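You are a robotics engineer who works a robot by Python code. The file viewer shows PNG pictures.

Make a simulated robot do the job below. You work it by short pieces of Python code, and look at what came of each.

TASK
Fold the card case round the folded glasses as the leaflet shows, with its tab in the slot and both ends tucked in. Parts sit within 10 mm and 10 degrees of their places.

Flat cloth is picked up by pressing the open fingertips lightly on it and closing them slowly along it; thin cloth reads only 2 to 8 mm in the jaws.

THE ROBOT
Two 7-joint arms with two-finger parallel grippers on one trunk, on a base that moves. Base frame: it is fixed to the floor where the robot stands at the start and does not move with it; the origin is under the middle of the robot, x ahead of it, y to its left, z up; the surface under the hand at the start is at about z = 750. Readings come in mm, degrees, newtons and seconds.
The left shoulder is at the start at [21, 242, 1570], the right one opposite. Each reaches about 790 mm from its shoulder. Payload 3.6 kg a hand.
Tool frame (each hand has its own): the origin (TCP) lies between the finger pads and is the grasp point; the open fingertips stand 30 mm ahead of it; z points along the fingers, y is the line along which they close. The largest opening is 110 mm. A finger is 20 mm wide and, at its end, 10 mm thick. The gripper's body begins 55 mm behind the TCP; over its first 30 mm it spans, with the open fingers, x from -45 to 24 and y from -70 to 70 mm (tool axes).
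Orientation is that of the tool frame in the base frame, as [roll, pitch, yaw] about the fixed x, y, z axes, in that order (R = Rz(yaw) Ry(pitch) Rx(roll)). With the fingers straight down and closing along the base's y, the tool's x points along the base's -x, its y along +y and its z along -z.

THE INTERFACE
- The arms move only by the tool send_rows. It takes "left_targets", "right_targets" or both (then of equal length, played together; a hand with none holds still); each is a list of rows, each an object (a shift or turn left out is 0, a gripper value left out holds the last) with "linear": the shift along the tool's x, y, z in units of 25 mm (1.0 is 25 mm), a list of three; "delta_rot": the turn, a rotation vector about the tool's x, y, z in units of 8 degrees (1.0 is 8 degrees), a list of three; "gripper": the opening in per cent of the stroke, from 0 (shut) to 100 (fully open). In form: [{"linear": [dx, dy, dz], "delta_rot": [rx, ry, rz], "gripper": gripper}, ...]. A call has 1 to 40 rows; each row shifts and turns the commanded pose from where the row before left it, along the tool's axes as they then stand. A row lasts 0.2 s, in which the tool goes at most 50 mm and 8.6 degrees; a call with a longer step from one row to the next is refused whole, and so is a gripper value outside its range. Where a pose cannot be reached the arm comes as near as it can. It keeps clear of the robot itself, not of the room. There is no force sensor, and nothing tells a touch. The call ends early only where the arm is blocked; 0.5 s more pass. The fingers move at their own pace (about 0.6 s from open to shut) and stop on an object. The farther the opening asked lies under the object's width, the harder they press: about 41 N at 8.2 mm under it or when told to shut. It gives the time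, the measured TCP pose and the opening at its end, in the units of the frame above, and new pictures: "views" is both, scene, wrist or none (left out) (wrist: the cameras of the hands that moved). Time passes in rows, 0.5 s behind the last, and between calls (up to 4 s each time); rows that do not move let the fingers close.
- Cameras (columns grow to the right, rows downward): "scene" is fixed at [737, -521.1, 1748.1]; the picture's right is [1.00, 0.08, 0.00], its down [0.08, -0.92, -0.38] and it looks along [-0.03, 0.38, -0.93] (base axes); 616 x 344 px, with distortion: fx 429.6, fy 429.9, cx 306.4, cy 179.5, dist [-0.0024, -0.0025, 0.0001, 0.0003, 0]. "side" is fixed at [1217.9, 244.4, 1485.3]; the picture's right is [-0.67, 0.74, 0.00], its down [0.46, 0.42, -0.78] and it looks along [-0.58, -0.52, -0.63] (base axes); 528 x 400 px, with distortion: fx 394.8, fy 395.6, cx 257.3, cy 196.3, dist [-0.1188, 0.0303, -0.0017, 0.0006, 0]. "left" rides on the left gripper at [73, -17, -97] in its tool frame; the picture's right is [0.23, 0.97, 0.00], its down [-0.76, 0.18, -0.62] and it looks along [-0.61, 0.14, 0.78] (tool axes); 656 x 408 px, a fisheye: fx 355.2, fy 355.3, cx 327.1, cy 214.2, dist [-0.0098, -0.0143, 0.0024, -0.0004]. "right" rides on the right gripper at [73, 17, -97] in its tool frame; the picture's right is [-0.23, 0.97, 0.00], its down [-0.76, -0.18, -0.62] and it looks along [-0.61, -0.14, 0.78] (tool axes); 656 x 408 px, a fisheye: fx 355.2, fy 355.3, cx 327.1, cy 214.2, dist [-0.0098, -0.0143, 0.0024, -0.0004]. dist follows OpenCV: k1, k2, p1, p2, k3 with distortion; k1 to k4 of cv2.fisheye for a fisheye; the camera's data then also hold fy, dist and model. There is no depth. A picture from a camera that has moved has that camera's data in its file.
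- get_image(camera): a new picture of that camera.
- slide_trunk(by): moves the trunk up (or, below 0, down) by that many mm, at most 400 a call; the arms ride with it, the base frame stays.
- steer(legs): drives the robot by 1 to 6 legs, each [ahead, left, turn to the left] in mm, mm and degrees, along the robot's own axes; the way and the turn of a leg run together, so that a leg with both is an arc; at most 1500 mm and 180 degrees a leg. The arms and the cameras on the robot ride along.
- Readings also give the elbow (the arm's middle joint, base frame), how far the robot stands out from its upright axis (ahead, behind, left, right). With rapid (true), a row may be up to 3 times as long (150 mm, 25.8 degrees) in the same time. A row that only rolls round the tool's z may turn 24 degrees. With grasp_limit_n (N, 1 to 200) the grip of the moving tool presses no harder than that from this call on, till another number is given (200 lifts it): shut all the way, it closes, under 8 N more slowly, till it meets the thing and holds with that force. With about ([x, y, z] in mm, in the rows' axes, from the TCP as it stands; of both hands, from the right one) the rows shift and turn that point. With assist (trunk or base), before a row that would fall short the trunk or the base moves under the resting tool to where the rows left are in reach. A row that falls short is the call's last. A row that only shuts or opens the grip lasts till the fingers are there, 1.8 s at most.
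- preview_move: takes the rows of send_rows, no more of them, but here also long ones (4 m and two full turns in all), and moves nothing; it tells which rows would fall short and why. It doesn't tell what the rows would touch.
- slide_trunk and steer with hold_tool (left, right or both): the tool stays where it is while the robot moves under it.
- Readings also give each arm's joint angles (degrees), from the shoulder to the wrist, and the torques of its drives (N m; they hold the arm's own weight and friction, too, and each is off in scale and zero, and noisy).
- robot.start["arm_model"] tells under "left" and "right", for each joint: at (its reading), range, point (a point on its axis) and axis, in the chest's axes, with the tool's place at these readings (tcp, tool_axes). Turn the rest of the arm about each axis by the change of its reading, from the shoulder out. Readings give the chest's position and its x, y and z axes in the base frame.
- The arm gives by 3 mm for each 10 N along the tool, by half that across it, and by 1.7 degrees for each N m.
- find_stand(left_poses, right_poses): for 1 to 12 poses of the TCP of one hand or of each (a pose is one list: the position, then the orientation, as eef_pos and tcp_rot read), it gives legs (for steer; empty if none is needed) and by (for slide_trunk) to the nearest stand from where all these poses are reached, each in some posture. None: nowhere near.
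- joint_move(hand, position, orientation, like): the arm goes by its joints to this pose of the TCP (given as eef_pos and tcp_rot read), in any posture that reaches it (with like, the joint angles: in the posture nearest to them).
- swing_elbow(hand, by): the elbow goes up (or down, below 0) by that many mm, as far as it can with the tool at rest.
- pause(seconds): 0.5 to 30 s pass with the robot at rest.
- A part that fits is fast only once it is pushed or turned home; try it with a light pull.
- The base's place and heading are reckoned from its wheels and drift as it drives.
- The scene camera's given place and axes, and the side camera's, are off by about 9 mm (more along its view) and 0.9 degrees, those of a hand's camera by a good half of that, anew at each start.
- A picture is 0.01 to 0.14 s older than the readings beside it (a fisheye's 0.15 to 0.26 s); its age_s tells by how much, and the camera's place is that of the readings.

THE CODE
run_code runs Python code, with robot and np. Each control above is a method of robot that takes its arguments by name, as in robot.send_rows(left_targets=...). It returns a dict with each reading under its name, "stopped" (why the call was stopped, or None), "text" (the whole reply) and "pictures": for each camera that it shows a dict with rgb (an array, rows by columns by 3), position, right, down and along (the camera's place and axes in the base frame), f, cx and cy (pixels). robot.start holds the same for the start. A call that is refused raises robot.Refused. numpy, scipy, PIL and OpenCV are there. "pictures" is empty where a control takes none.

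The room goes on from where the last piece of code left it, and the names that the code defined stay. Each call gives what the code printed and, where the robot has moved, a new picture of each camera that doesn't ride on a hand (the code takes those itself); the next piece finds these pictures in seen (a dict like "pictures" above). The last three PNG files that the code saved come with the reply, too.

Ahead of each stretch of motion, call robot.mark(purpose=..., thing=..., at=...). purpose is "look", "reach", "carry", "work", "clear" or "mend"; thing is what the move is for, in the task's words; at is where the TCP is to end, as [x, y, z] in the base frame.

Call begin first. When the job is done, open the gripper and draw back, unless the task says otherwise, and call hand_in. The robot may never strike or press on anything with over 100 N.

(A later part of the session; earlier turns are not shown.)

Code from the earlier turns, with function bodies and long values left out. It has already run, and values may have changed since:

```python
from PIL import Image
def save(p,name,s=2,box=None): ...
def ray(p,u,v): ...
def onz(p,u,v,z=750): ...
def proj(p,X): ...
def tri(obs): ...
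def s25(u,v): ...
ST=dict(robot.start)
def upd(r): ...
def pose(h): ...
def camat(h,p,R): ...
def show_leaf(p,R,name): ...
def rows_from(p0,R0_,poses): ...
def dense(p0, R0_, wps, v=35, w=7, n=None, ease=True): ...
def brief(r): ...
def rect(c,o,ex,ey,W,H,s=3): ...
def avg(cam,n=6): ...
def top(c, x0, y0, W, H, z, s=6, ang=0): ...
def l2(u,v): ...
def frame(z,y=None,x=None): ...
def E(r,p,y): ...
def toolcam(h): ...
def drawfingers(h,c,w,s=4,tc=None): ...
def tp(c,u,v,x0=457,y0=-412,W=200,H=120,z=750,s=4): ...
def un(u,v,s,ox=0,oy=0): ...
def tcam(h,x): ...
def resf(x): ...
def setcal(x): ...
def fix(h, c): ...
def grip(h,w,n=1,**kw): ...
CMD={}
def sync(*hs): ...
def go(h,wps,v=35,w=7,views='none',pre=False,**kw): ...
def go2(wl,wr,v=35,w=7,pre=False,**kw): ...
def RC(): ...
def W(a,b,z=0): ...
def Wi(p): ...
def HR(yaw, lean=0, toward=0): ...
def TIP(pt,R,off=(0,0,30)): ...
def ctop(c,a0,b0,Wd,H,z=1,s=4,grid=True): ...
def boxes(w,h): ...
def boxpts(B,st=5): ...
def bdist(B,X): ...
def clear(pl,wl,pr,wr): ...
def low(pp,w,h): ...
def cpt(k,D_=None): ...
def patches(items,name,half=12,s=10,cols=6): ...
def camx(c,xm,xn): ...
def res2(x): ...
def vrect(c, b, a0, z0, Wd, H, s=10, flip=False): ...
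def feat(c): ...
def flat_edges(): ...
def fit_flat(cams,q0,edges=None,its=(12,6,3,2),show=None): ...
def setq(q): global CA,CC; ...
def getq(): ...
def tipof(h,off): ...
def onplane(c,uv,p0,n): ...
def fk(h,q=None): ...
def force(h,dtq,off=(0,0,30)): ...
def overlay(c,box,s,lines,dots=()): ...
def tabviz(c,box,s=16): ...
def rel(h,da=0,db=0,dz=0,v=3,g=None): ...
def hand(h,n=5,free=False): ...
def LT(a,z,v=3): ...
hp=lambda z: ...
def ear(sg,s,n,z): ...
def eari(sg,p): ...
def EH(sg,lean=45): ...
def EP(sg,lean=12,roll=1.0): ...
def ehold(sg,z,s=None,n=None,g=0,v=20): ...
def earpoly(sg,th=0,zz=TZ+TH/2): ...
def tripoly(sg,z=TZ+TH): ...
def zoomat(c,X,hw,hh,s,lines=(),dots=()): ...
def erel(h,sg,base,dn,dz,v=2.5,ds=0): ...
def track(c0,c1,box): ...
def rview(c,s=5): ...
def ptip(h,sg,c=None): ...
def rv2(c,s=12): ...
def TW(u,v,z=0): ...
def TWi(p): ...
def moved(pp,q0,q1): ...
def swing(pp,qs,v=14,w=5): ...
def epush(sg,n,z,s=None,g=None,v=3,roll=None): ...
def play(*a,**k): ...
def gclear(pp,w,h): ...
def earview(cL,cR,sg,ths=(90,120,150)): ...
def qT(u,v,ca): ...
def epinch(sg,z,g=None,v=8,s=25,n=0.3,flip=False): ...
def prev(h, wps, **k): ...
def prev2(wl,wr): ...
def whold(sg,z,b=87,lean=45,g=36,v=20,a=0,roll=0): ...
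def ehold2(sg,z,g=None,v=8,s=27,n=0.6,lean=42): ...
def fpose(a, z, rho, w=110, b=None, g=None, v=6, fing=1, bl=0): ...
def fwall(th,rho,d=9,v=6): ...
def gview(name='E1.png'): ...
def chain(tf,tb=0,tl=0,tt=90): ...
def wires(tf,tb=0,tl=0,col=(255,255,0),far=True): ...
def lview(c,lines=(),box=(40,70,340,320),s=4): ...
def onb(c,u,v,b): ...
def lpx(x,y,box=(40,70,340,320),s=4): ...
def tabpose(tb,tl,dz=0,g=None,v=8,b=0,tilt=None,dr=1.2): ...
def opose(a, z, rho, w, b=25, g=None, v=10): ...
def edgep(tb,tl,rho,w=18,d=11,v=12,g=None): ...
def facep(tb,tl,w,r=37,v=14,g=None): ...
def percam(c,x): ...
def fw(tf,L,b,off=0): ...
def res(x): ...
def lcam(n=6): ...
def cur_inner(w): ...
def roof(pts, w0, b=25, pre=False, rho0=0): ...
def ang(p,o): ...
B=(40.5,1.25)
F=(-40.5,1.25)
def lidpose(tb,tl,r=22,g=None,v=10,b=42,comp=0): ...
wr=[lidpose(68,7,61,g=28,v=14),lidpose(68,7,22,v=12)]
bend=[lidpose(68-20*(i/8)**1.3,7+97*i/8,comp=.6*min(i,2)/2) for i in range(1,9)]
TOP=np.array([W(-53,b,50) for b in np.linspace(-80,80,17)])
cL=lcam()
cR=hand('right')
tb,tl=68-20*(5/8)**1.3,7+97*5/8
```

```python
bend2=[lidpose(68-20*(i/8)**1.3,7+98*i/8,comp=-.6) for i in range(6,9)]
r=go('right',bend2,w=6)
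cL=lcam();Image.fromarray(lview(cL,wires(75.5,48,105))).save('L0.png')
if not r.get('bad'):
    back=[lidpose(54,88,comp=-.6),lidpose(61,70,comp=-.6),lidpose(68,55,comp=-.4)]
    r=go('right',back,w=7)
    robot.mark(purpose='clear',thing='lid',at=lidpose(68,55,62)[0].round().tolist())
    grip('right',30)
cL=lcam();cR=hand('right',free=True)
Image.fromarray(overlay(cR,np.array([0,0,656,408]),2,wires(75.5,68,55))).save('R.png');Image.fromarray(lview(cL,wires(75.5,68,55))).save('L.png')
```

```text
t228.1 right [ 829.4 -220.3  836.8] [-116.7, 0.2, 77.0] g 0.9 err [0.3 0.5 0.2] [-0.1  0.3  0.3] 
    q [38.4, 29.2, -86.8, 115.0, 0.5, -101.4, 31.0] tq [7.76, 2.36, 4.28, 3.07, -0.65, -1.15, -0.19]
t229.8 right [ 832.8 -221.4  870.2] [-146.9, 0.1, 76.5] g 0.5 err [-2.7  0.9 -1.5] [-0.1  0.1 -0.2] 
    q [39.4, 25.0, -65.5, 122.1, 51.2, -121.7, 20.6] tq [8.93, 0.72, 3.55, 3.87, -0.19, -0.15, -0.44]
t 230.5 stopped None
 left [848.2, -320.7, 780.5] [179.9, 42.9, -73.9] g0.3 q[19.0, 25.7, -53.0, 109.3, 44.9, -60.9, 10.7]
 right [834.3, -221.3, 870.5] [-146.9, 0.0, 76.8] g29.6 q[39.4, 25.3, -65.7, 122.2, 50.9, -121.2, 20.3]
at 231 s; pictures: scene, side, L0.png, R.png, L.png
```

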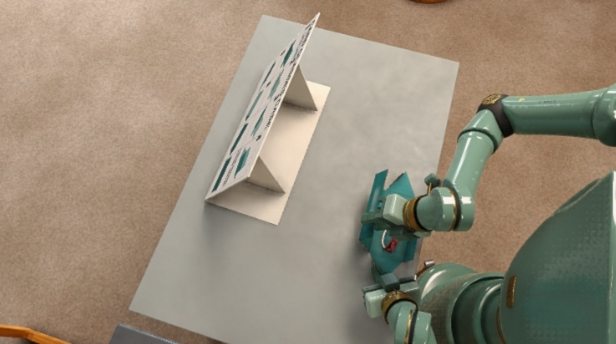

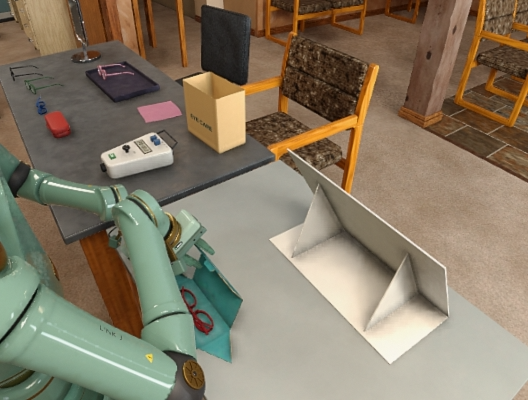

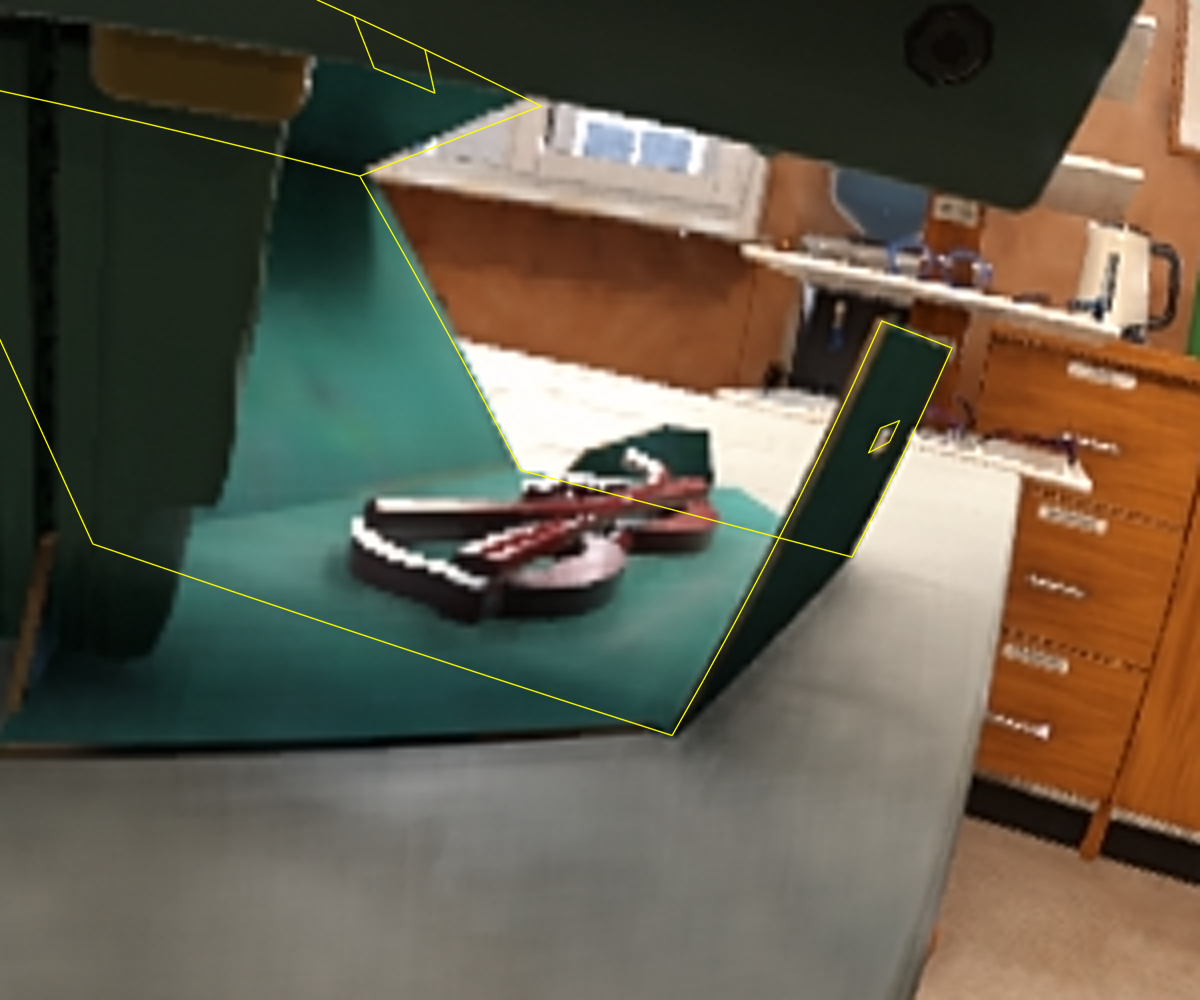

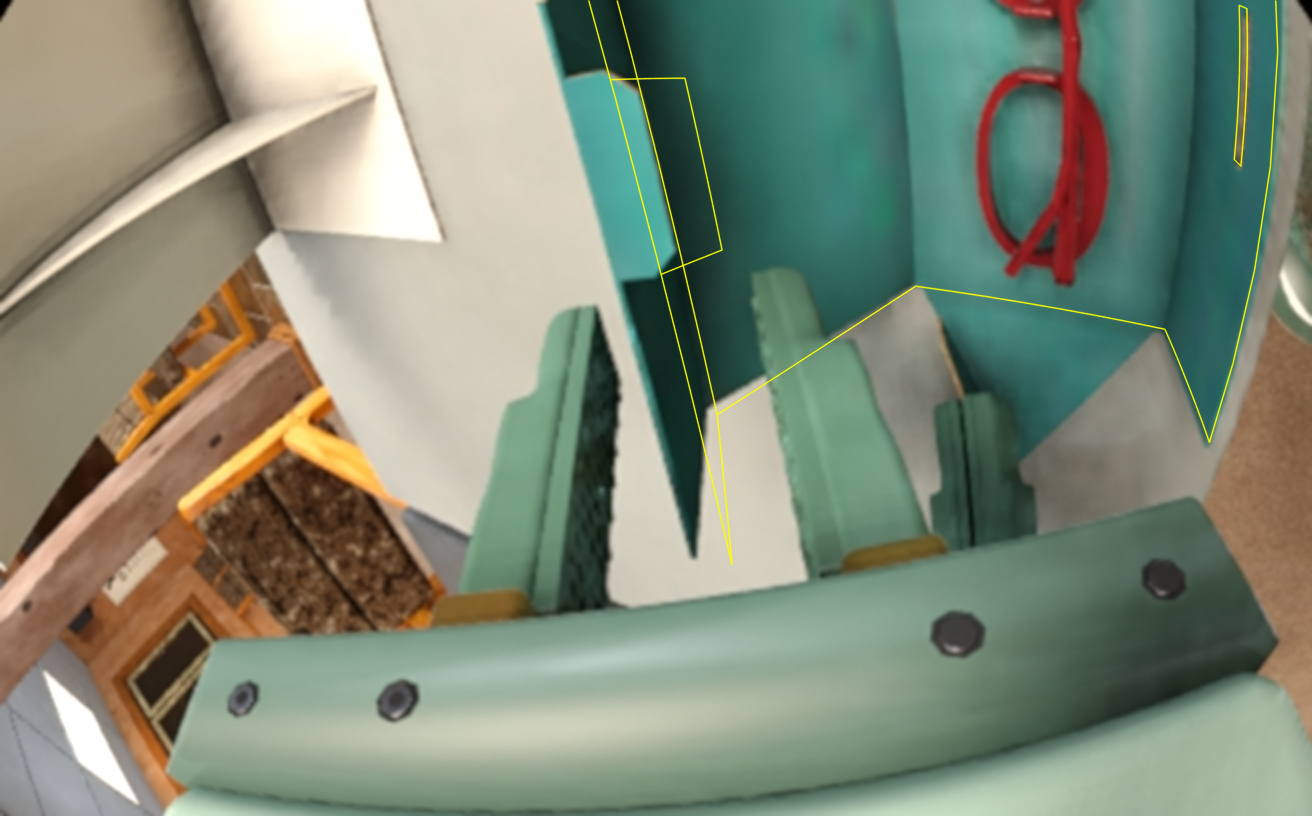

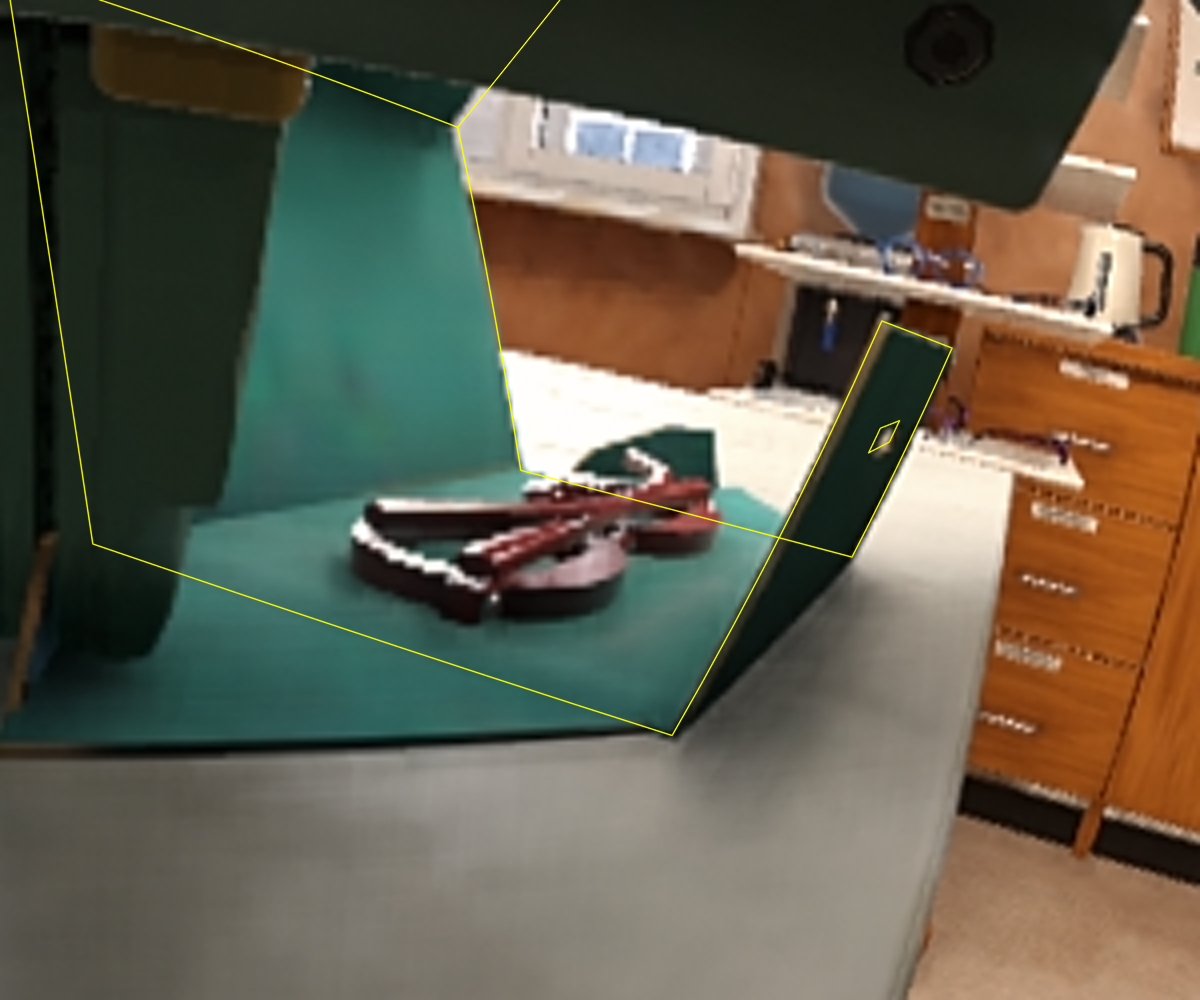

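```python
def wallb(tb,r=72,gap=0): t=np.radians(tb);return np.array([40.5+r*np.cos(t)+(.55+gap)*np.sin(t),1.25+r*np.sin(t)-(.55+gap)*np.cos(t)])
RB=25
def roofb(pts,w0,pre=False,fing=-1,b=None):
    # pts: (a,z of the named finger's inner tip edge, opening, lean to front, speed)
    p,R=CMD['right'];P0=Wi(p+R.apply([0,fing*w0/2,30]));y=RC().inv().apply(R.apply([0,1,0]));r0=np.degrees(np.arctan2(-y[2],-y[0]))
    T=[0];K=[np.array([P0[0],P0[2],w0,r0,P0[1]])]
    for q_ in pts:
        k=np.array([*q_[:4],RB if b is None else b]);d=k-K[-1];T.append(T[-1]+max(np.linalg.norm(d[[0,1,4]])/q_[4],abs(d[2])/11,abs(d[3])/6,1e-3));K.append(k)
    N=int(np.ceil(T[-1]+1));wt=np.ones(N);wt[0]=.5;wt[-1]=.5;ts=np.cumsum(wt)/wt.sum()*T[-1];K=np.array(K);rows=[];wl=w0
    for i,t in enumerate(ts):
        k=[np.interp(t,T,K[:,j]) for j in range(5)];g=None
        if abs(k[2]-wl)>=3.2 and (abs(K[-1][2]-k[2])>=3.2 or abs(K[-1][2]-k[2])<1e-6): g=wl=k[2]
        elif i==N-1 and abs(k[2]-wl)>.5: g=wl=k[2]
        rows.append((*fpose(k[0],k[1],k[3],w=wl,b=k[4],fing=fing)[:2],g))
    if pre: print([clear(pose('left'),0,x[:2],84).min() for x in rows[::2]])
    return play(None,rows,pre=pre)
pts=[(84,92,62,14,12),(77,68,84,-10,14)]+[(*wallb(t),84,-10,v) for t,v in((74,8),(88,14),(102,16),(116,14),(128,10))]
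r=roofb(pts,30,pre=True)
robot.mark(purpose='work',thing='back wall, bringing the lid over the front wall',at=fpose(*wallb(128),-10,w=84,b=25,fing=-1)[0].round().tolist())
r=roofb(pts,30)
cL=lcam();cR=hand('right')
Image.fromarray(overlay(cR,np.array([0,0,656,408]),2,wires(75.5,128,51))).save('R.png');Image.fromarray(lview(cL,wires(75.5,128,51))).save('L.png')
```

```text
[np.float64(38.0), np.float64(54.0), np.float64(67.0), np.float64(75.0), np.float64(74.0), np.float64(69.0), np.float64(68.0), np.float64(60.0)]
PRE: every row is in reach
t234.2 right [ 919.8 -223.1  845.3] [170.4, -0.2, 76.8] g 83.7 err [-1.1  1.9  0.1] [0.3 0.3 0.1] 
    q [46.7, 27.8, -65.9, 114.7, 107.1, -134.0, 33.6] tq [10.37, 0.14, 5.12, 3.17, 0.11, 0.15, -0.22]
at 234 s; pictures: scene, side, R.png, L.png
```

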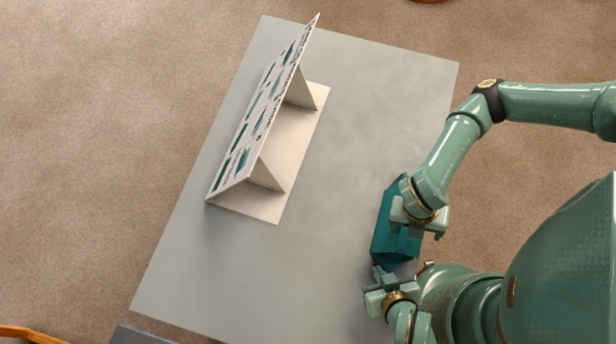

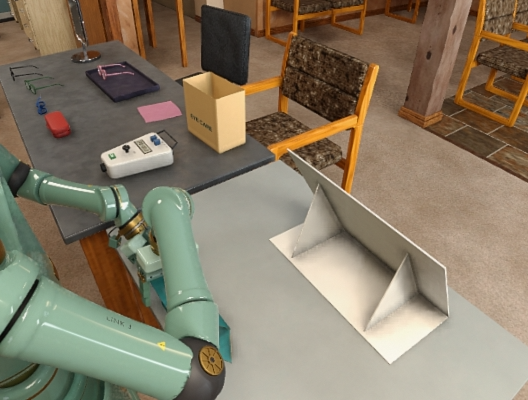

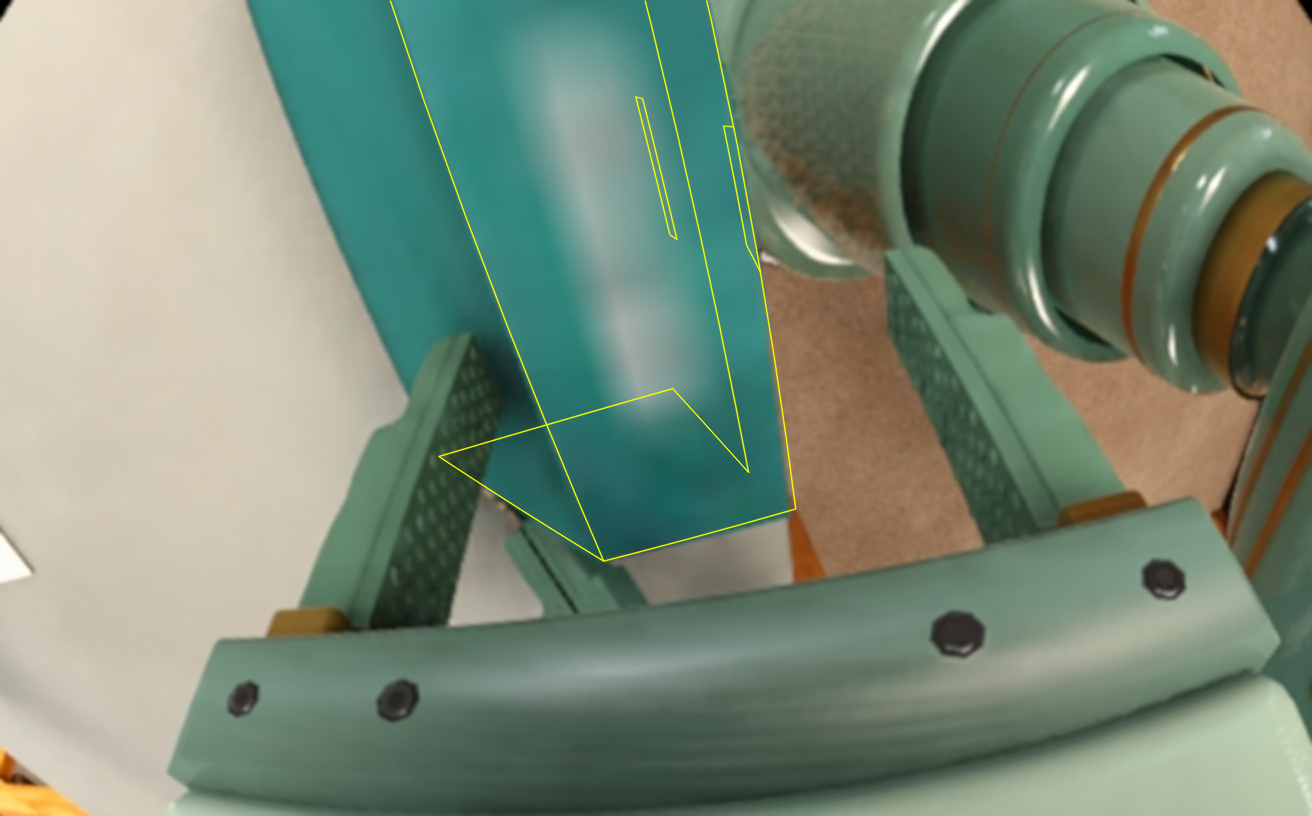

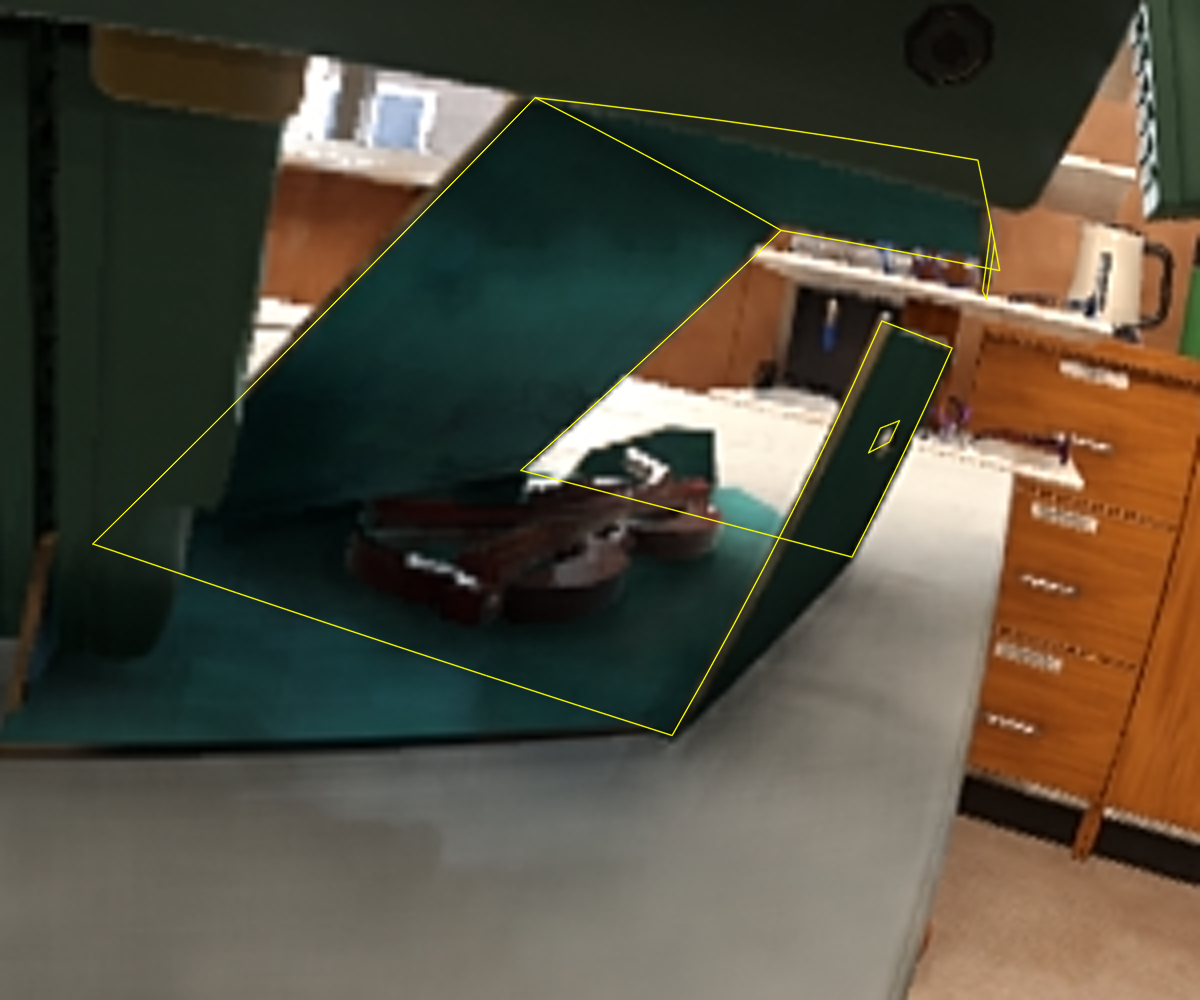

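```python
def lidpt(tb,lam,r,off=.55):
    A=chain(0,tb)['A'];t=np.radians(lam);return A+r*np.array([np.cos(t),np.sin(t)])+off*np.array([np.sin(t),-np.cos(t)])
def two(Pf,Pb,v=4): d=Pb-Pf;return (*Pb,float(np.hypot(*d)),float(np.degrees(np.arctan2(d[1],d[0]))),v)
def four(tf,x,Lf=49.8):
    # angles of back wall and lid when the front wall's top edge touches the lid x mm from the lid's edge
    t=np.radians(tf);T=np.array([-40.5-Lf*np.cos(t),1.25+Lf*np.sin(t)]);Bp=np.array([40.5,1.25]);d=T-Bp;D=np.hypot(*d);l=50.3-x
    tb=np.degrees(np.arctan2(d[1],d[0])-np.arccos((82.5**2+D*D-l*l)/(2*82.5*D)));A=chain(0,tb)['A'];e=T-A
    return tb,np.degrees(np.arctan2(e[1],e[0]))%360-np.degrees(1.0/l)
for tf in(75.5,82,90,98,105,112,120):
    tb,lam=four(tf,12.5);print(tf,round(tb,1),round(lam,1),np.round(two(lidpt(tb,lam,43),wallb(tb,70)),1),lidpt(tb,lam,43).round(1))
off=np.array([-1,0])
tb,lam=four(75.5,12.5)
pts=[(*(wallb(132)+off),52,-10,3),two(lidpt(tb,lam,44)+off,wallb(tb,71)+off,3)]
pts[1]=(*pts[1][:2],52,*pts[1][3:]);print(pts)
robot.mark(purpose='work',thing='lid of the card case, tab into the slot',at=fpose(20,36,0,w=43,b=25,fing=-1)[0].round().tolist())
r=roofb(pts,84)
cL=lcam();cR=hand('right')
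def lzoom(c,lines=(),box=(70,130,220,300),s=7): return lview(c,lines,box,s)
Image.fromarray(overlay(cR,np.array([0,0,656,408]),2,wires(75.5,tb,lam-tb))).save('R.png');Image.fromarray(np.hstack([lzoom(cL,wires(75.5,tb,lam-tb),s=5),lzoom(cL,s=5)])).save('L.png');print(ST['right_gripper_width'])
```

```text
75.5 134.0 195.6 [-7.8 52.  50.7  2.7  4. ] [-58.4  49.6]
82 129.8 200.3 [-3.9 55.4 49.2  6.   4. ] [-52.9  50.2]
90 125.2 206.3 [ 0.6 58.8 47.3 10.5  4. ] [-45.9  50.1]
98 121.2 212.6 [ 4.7 61.4 45.2 15.8  4. ] [-38.8  49.1]
105 118.4 218.8 [ 7.7 63.1 43.3 21.4  4. ] [-32.6  47.3]
112 116.4 225.7 [ 9.9 64.2 41.3 28.   4. ] [-26.6  44.8]
120 115.2 234.9 [11.1 64.8 39.1 37.5  4. ] [-19.9  41. ]
[(np.float64(-8.268674003825225), np.float64(55.12444926786976), 52, -10, 3), (np.float64(-9.449090091807205), np.float64(52.68237384356414), 52, 3.81237198086122, 3)]
t236.0 right [ 918.2 -223.5  829.7] [-176.1, -0.3, 76.7] g 51.8 err [-0.6  1.  -1.2] [ 0.3  0.  -0. ] 
    q [38.8, 27.9, -64.6, 121.0, 86.5, -132.4, 31.0] tq [9.8, 0.8, 3.79, 4.09, -0.04, -0.13, -0.12]
51.8
at 236 s; pictures: scene, side, R.png, L.png
```

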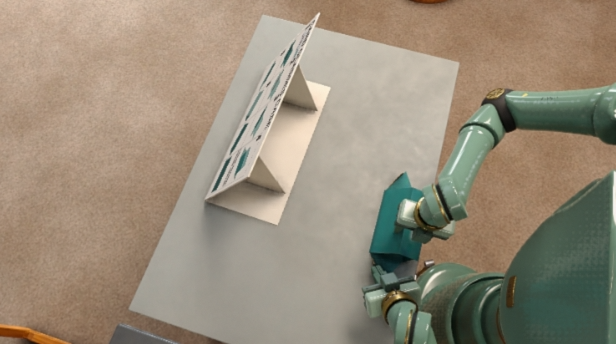

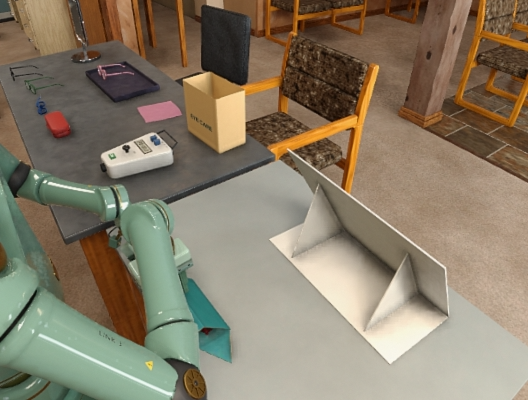

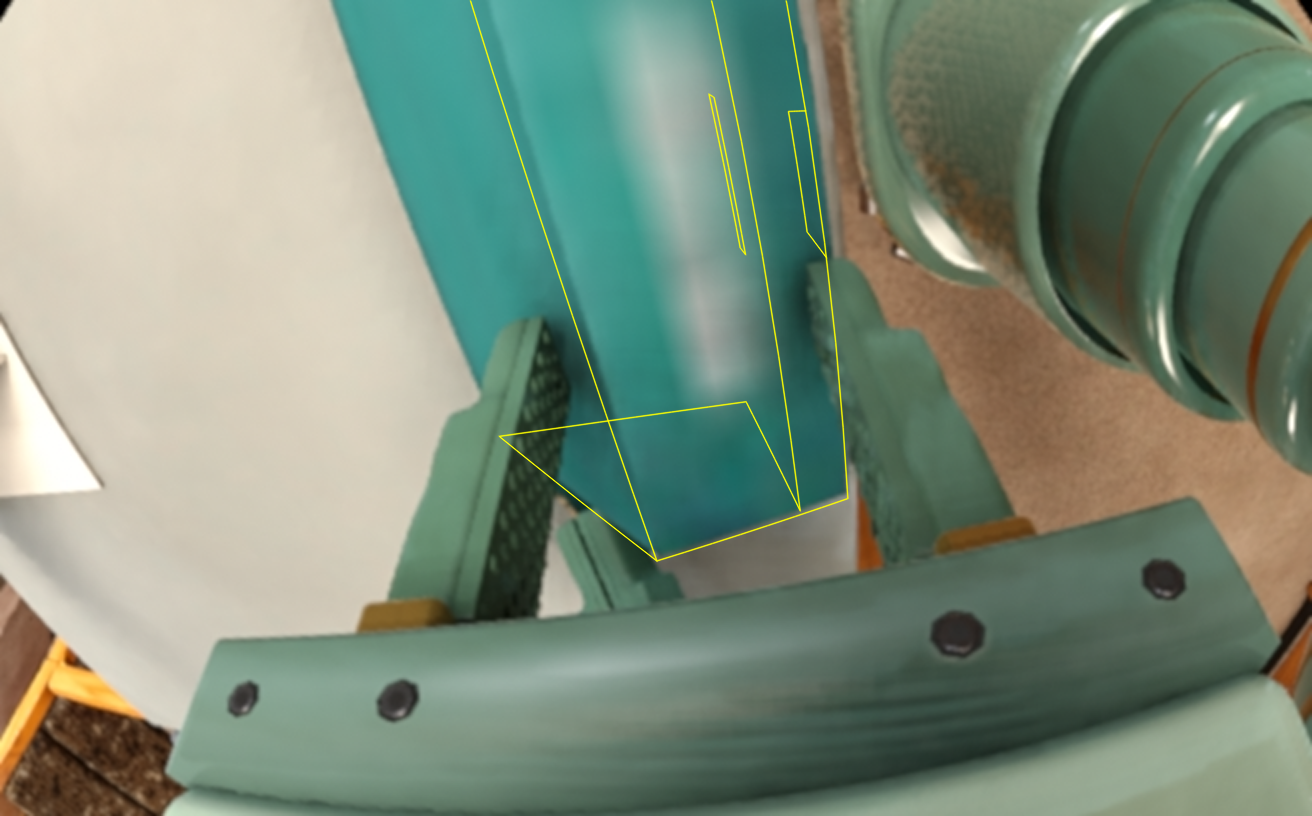

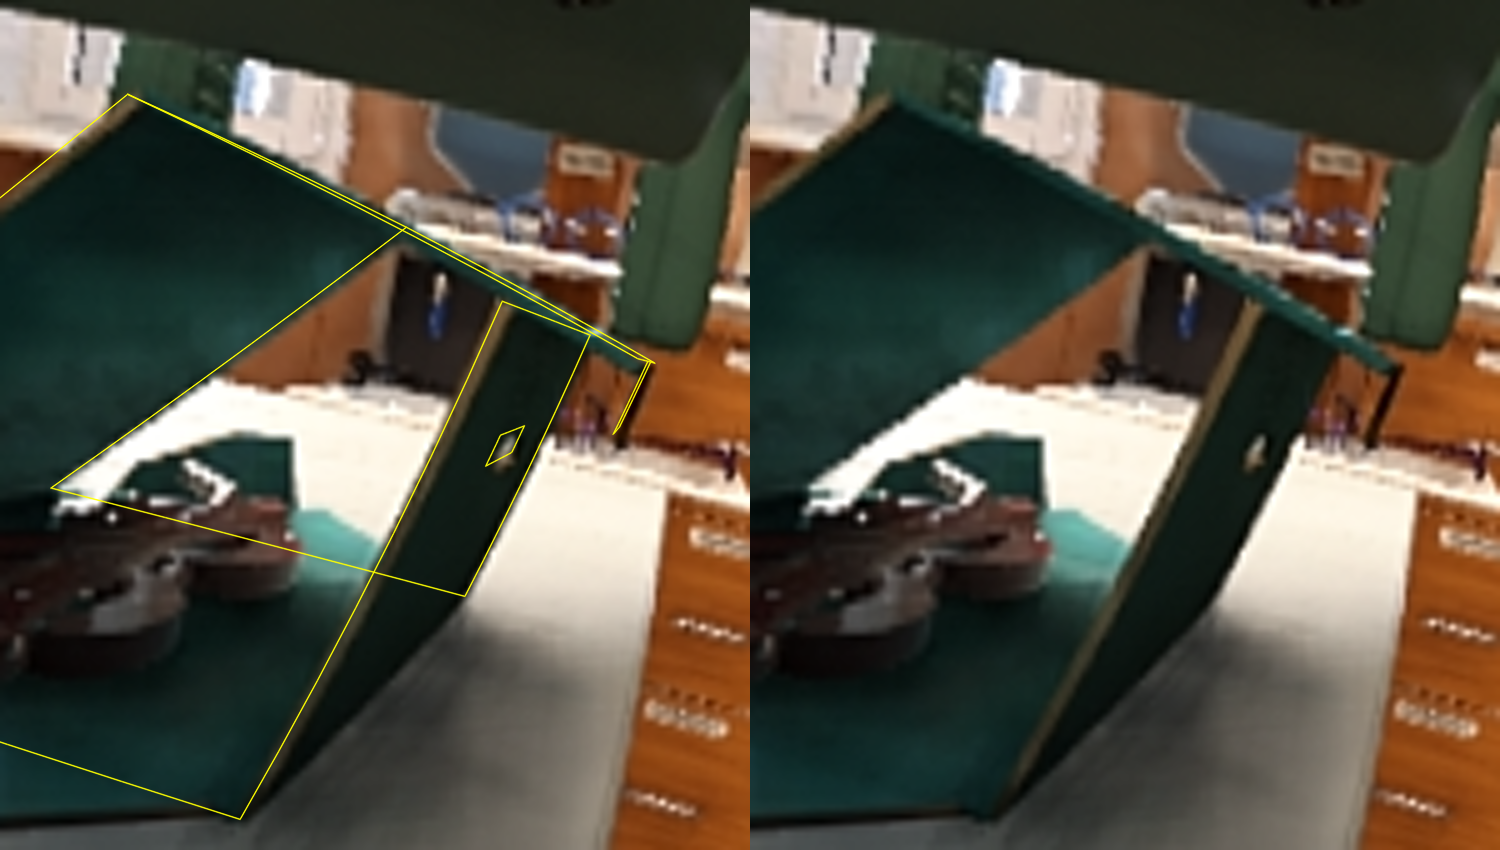

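```python
def fb(tf,x,r,w,press,v=3,gap=.5):
    tb,lam=four(tf,x);Pf=lidpt(tb,lam,r)
    rs=np.linspace(80,25,551);Pb=np.array([wallb(tb,q_,gap) for q_ in rs]);d=np.linalg.norm(Pb-Pf,axis=1)
    i0=d.argmin();i=i0+np.abs(d[i0:]-w).argmin();Pb=Pb[i];rho=np.degrees(np.arctan2(*(Pb-Pf)[::-1]))
    t=np.radians(lam);n=-np.array([np.sin(t),-np.cos(t)]);P=Pf+press*n
    return (round(P[0],1),round(P[1],1),w,round(rho,1),v)
pts=[fb(76,12.5,44,52,2,2),fb(82,12.5,43.5,52,2.5,2.5),fb(90,12.5,43,52,2.5,2.5)];print(pts)
r=roofb(pts,52,fing=1)
def look(tf,x=12.5,tb=None,lam=None):
    global cL,cR
    cL=lcam();cR=hand('right')
    if tb is None: tb,lam=four(tf,x)
    Image.fromarray(overlay(cR,np.array([150,0,560,320]),2.5,wires(tf,tb,lam-tb))).save('R.png');Image.fromarray(np.hstack([lzoom(cL,wires(tf,tb,lam-tb),s=5),lzoom(cL,s=5)])).save('L.png')
    w=ST['right_gripper_width'];print('w',w,'front',Wi(cR['tp'][0]+cR['tp'][1].apply([0,w/2,30])),'back',Wi(cR['tp'][0]+cR['tp'][1].apply([0,-w/2,30])))
look(90)
```

```text
[(np.float64(-58.4), np.float64(47.4), 52, np.float64(3.5), 2), (np.float64(-52.5), np.float64(47.7), 52, np.float64(3.4), 2.5), (np.float64(-44.8), np.float64(47.9), 52, np.float64(1.8), 2.5)]
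t238.1 right [ 900.2 -219.3  828.7] [-178.2, -0.3, 76.9] g 52.4 err [-1.5  1.1 -0. ] [ 0.3 -0.1  0.2] 
    q [40.7, 27.0, -63.2, 116.6, 89.0, -131.3, 27.6] tq [9.67, 1.27, 4.04, 2.55, -0.1, -0.27, -0.19]
w 52.4 front [-43.5  24.1  48.6] back [ 8.8 24.2 50.2]
at 238 s; pictures: scene, side, R.png, L.png
```

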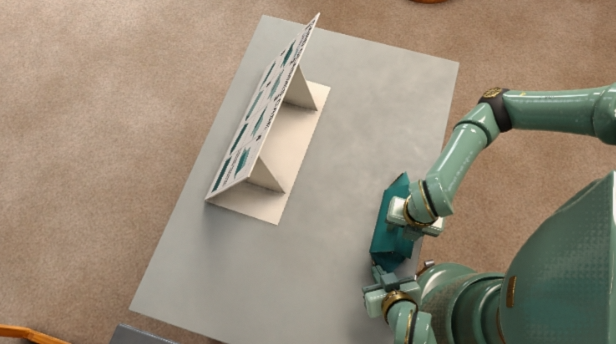

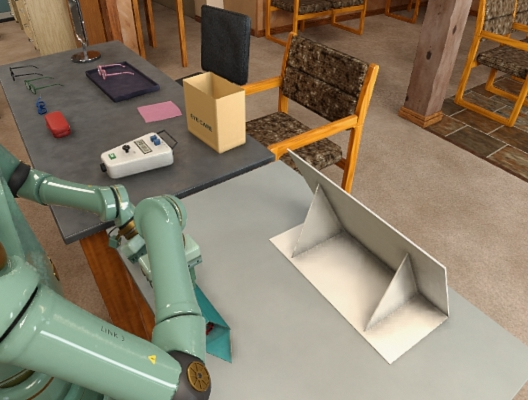

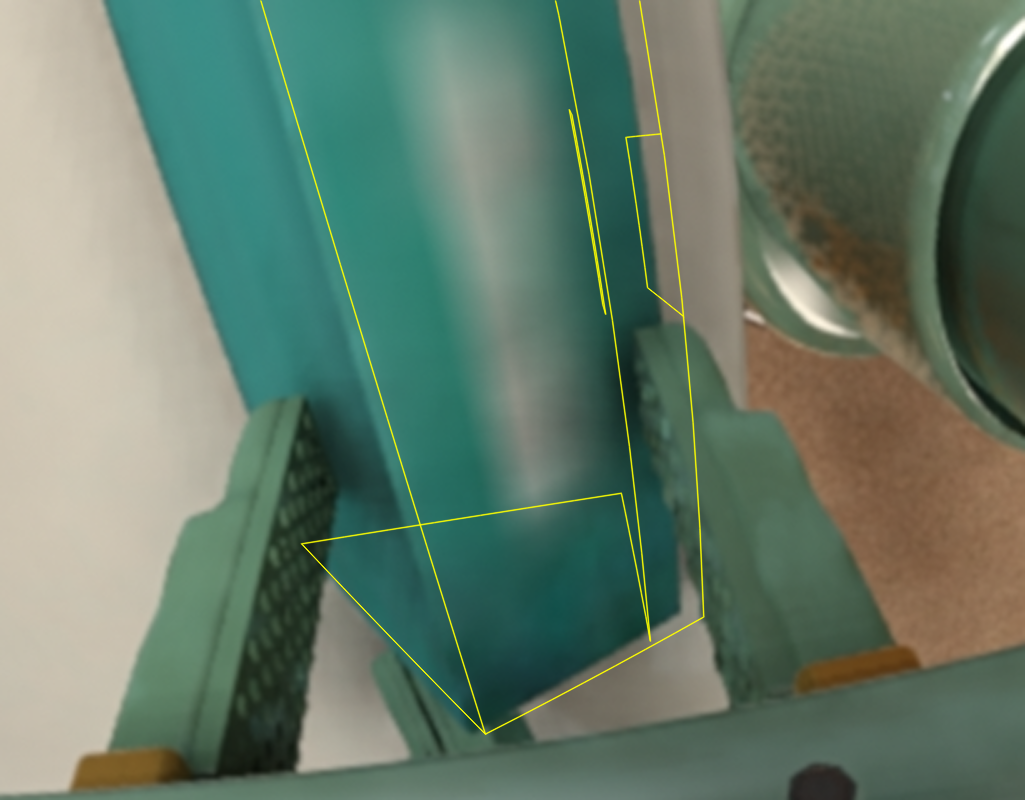

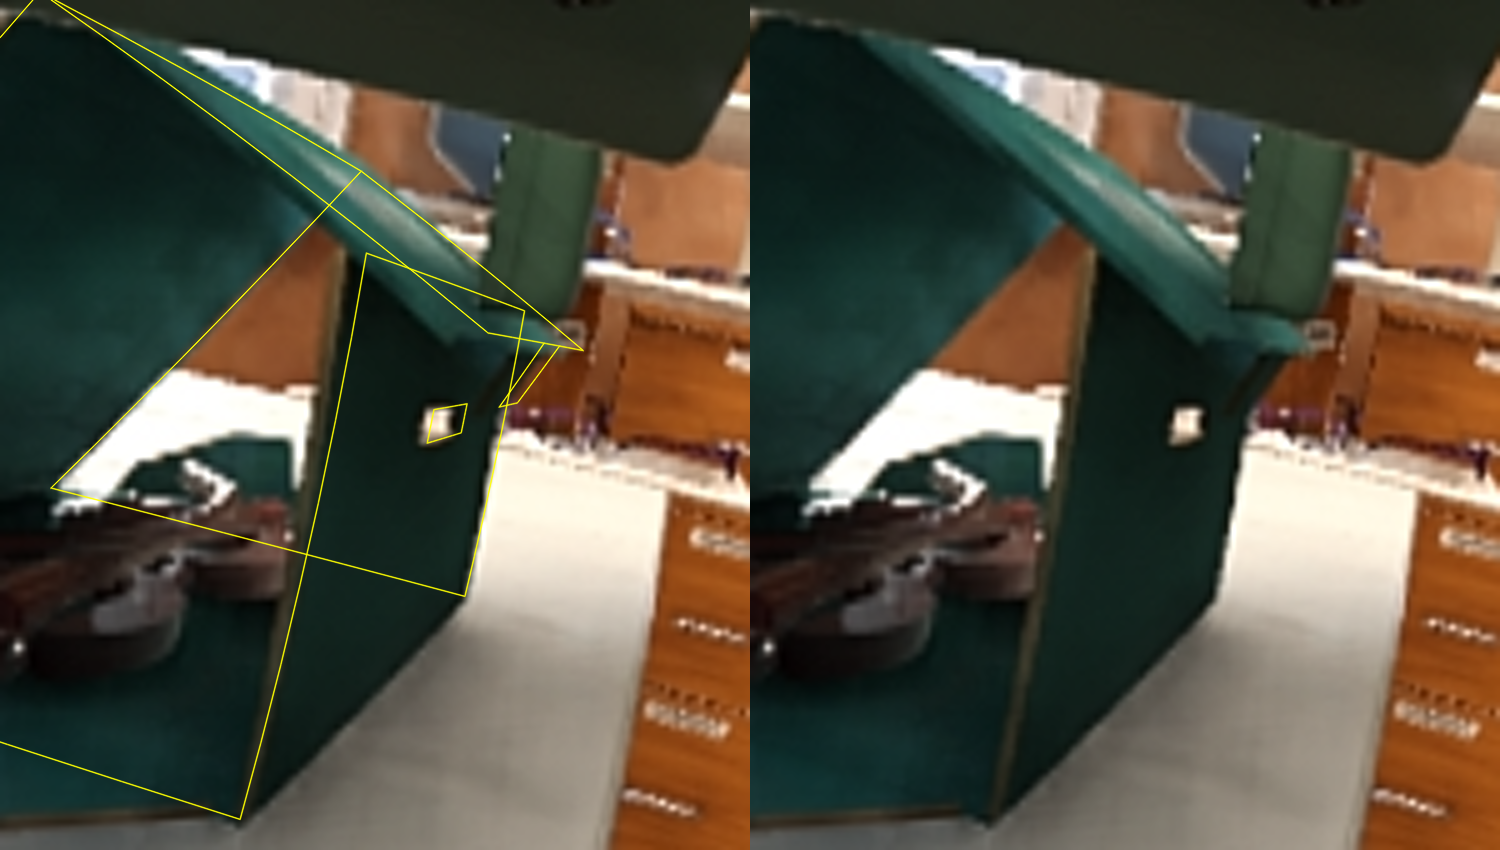

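```python
def meas(top,edge,lidpt_,box=(70,130,220,300),s=5,extra=()):
    g=lambda xy,b:onb(cL,*lpx(*xy,box,s),b)
    T=g(top,81.7);Eg=g(edge,81.7);Lp=g(lidpt_,81.7)
    tf,Lf=ang(T,F);lam,_=ang(Eg,Lp[[0,2]]);x=np.hypot(*(T-Eg)[[0,2]])
    A=Eg[[0,2]]-50.3*np.array([np.cos(np.radians(lam)),np.sin(np.radians(lam))])
    print('tf',round(180-tf,1),'Lf',Lf,'lam',lam,'x',round(x,1),'E',Eg,'A',A.round(1),ang([A[0],0,A[1]],B))
    for xy,b in extra:
        p=g(xy,b);a_,r_=ang(p,F);print(xy,b,p,'along wall',r_,'off wall',round(r_*np.radians(a_-tf),1))
Image.fromarray(lzoom(cL,box=(95,190,165,270),s=14)).save('L.png')
meas((341,246),(451,342),(130,50),extra=(((481,412),15),((481,412),0),((437,410),0),((437,443),0)))
```

```text
tf 92.6 Lf 49.7 lam 210.8 x 12.4 E [-49.2  81.7  45. ] A [-6.  70.8] (123.8, 83.6)
(481, 412) 15 [-46.1  15.   36.9] along wall 36.1 off wall 7.2
(481, 412) 0 [-44.6   0.   36.2] along wall 35.2 off wall 5.7
(437, 410) 0 [-38.7   0.   35.2] along wall 33.9 off wall -0.2
(437, 443) 0 [-39.6   0.   31.1] along wall 29.9 off wall 0.5
at 238 s; pictures: L.png
```

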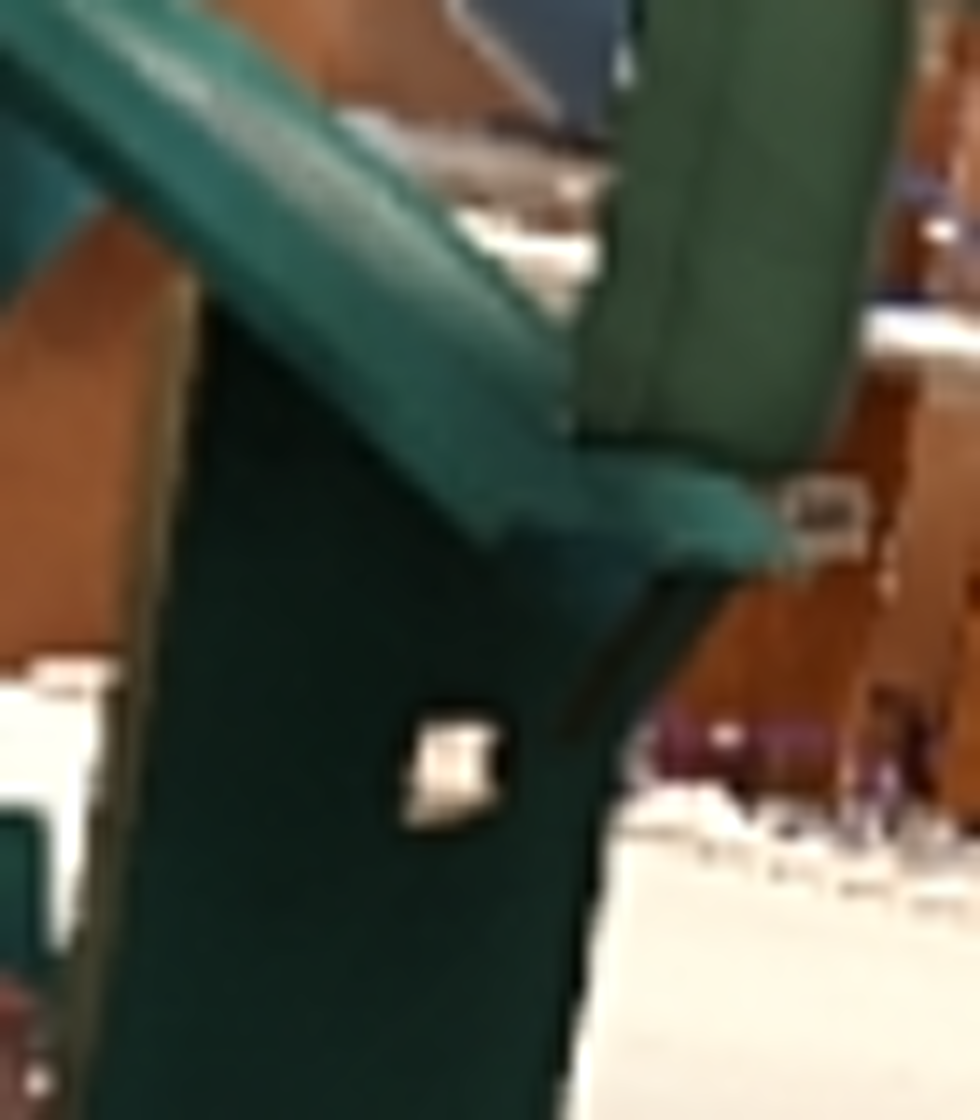

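```python
def fb2(tf,x,r,w,press=1,v=2.5,gap=0): p=fb(tf,x,r,w,press,v,gap);return (p[0]-1.3,*p[1:])
for tf,x in((93,12.4),(97,13.5),(101,14.5),(106,15),(112,16),(120,17.5)): print(tf,x,np.round(four(tf,x),1),np.round(fb2(tf,x,43.5,52),1))
r=roofb([fb2(97,13.5,43.5,52,v=2),fb2(101,14.6,43.5,52,v=2)],52,fing=1)
look(101,14.6);Image.fromarray(lzoom(cL,box=(110,190,180,270),s=14)).save('E1.png')
```

```text
93 12.4 [123.6 208.6] [-44.4  48.8  52.    1.    2.5]
97 13.5 [122.4 211.8] [-41.7  47.6  52.    0.3   2.5]
101 14.5 [121.4 215.4] [-38.9  46.1  52.   -0.9   2.5]
106 15 [119.9 220.5] [-34.7  44.2  52.   -3.5   2.5]
112 16 [119.  227.6] [-29.8  41.   52.   -7.2   2.5]
120 17.5 [119.3 239.7] [-22.8  35.4  52.  -13.1   2.5]
t239.5 right [ 893.5 -217.4  825.9] [179.2, -0.2, 76.7] g 51.8 err [-1.1  1.4  0.3] [ 0.2  0.1 -0. ] 
    q [41.8, 26.2, -62.7, 113.2, 91.7, -130.9, 25.9] tq [10.49, 0.23, 4.84, 3.35, -0.26, 0.04, -0.24]
w 51.8 front [-38.2  24.8  46.3] back [13.6 24.8 45.6]
at 239 s; pictures: scene, side, R.png, L.png, E1.png
```

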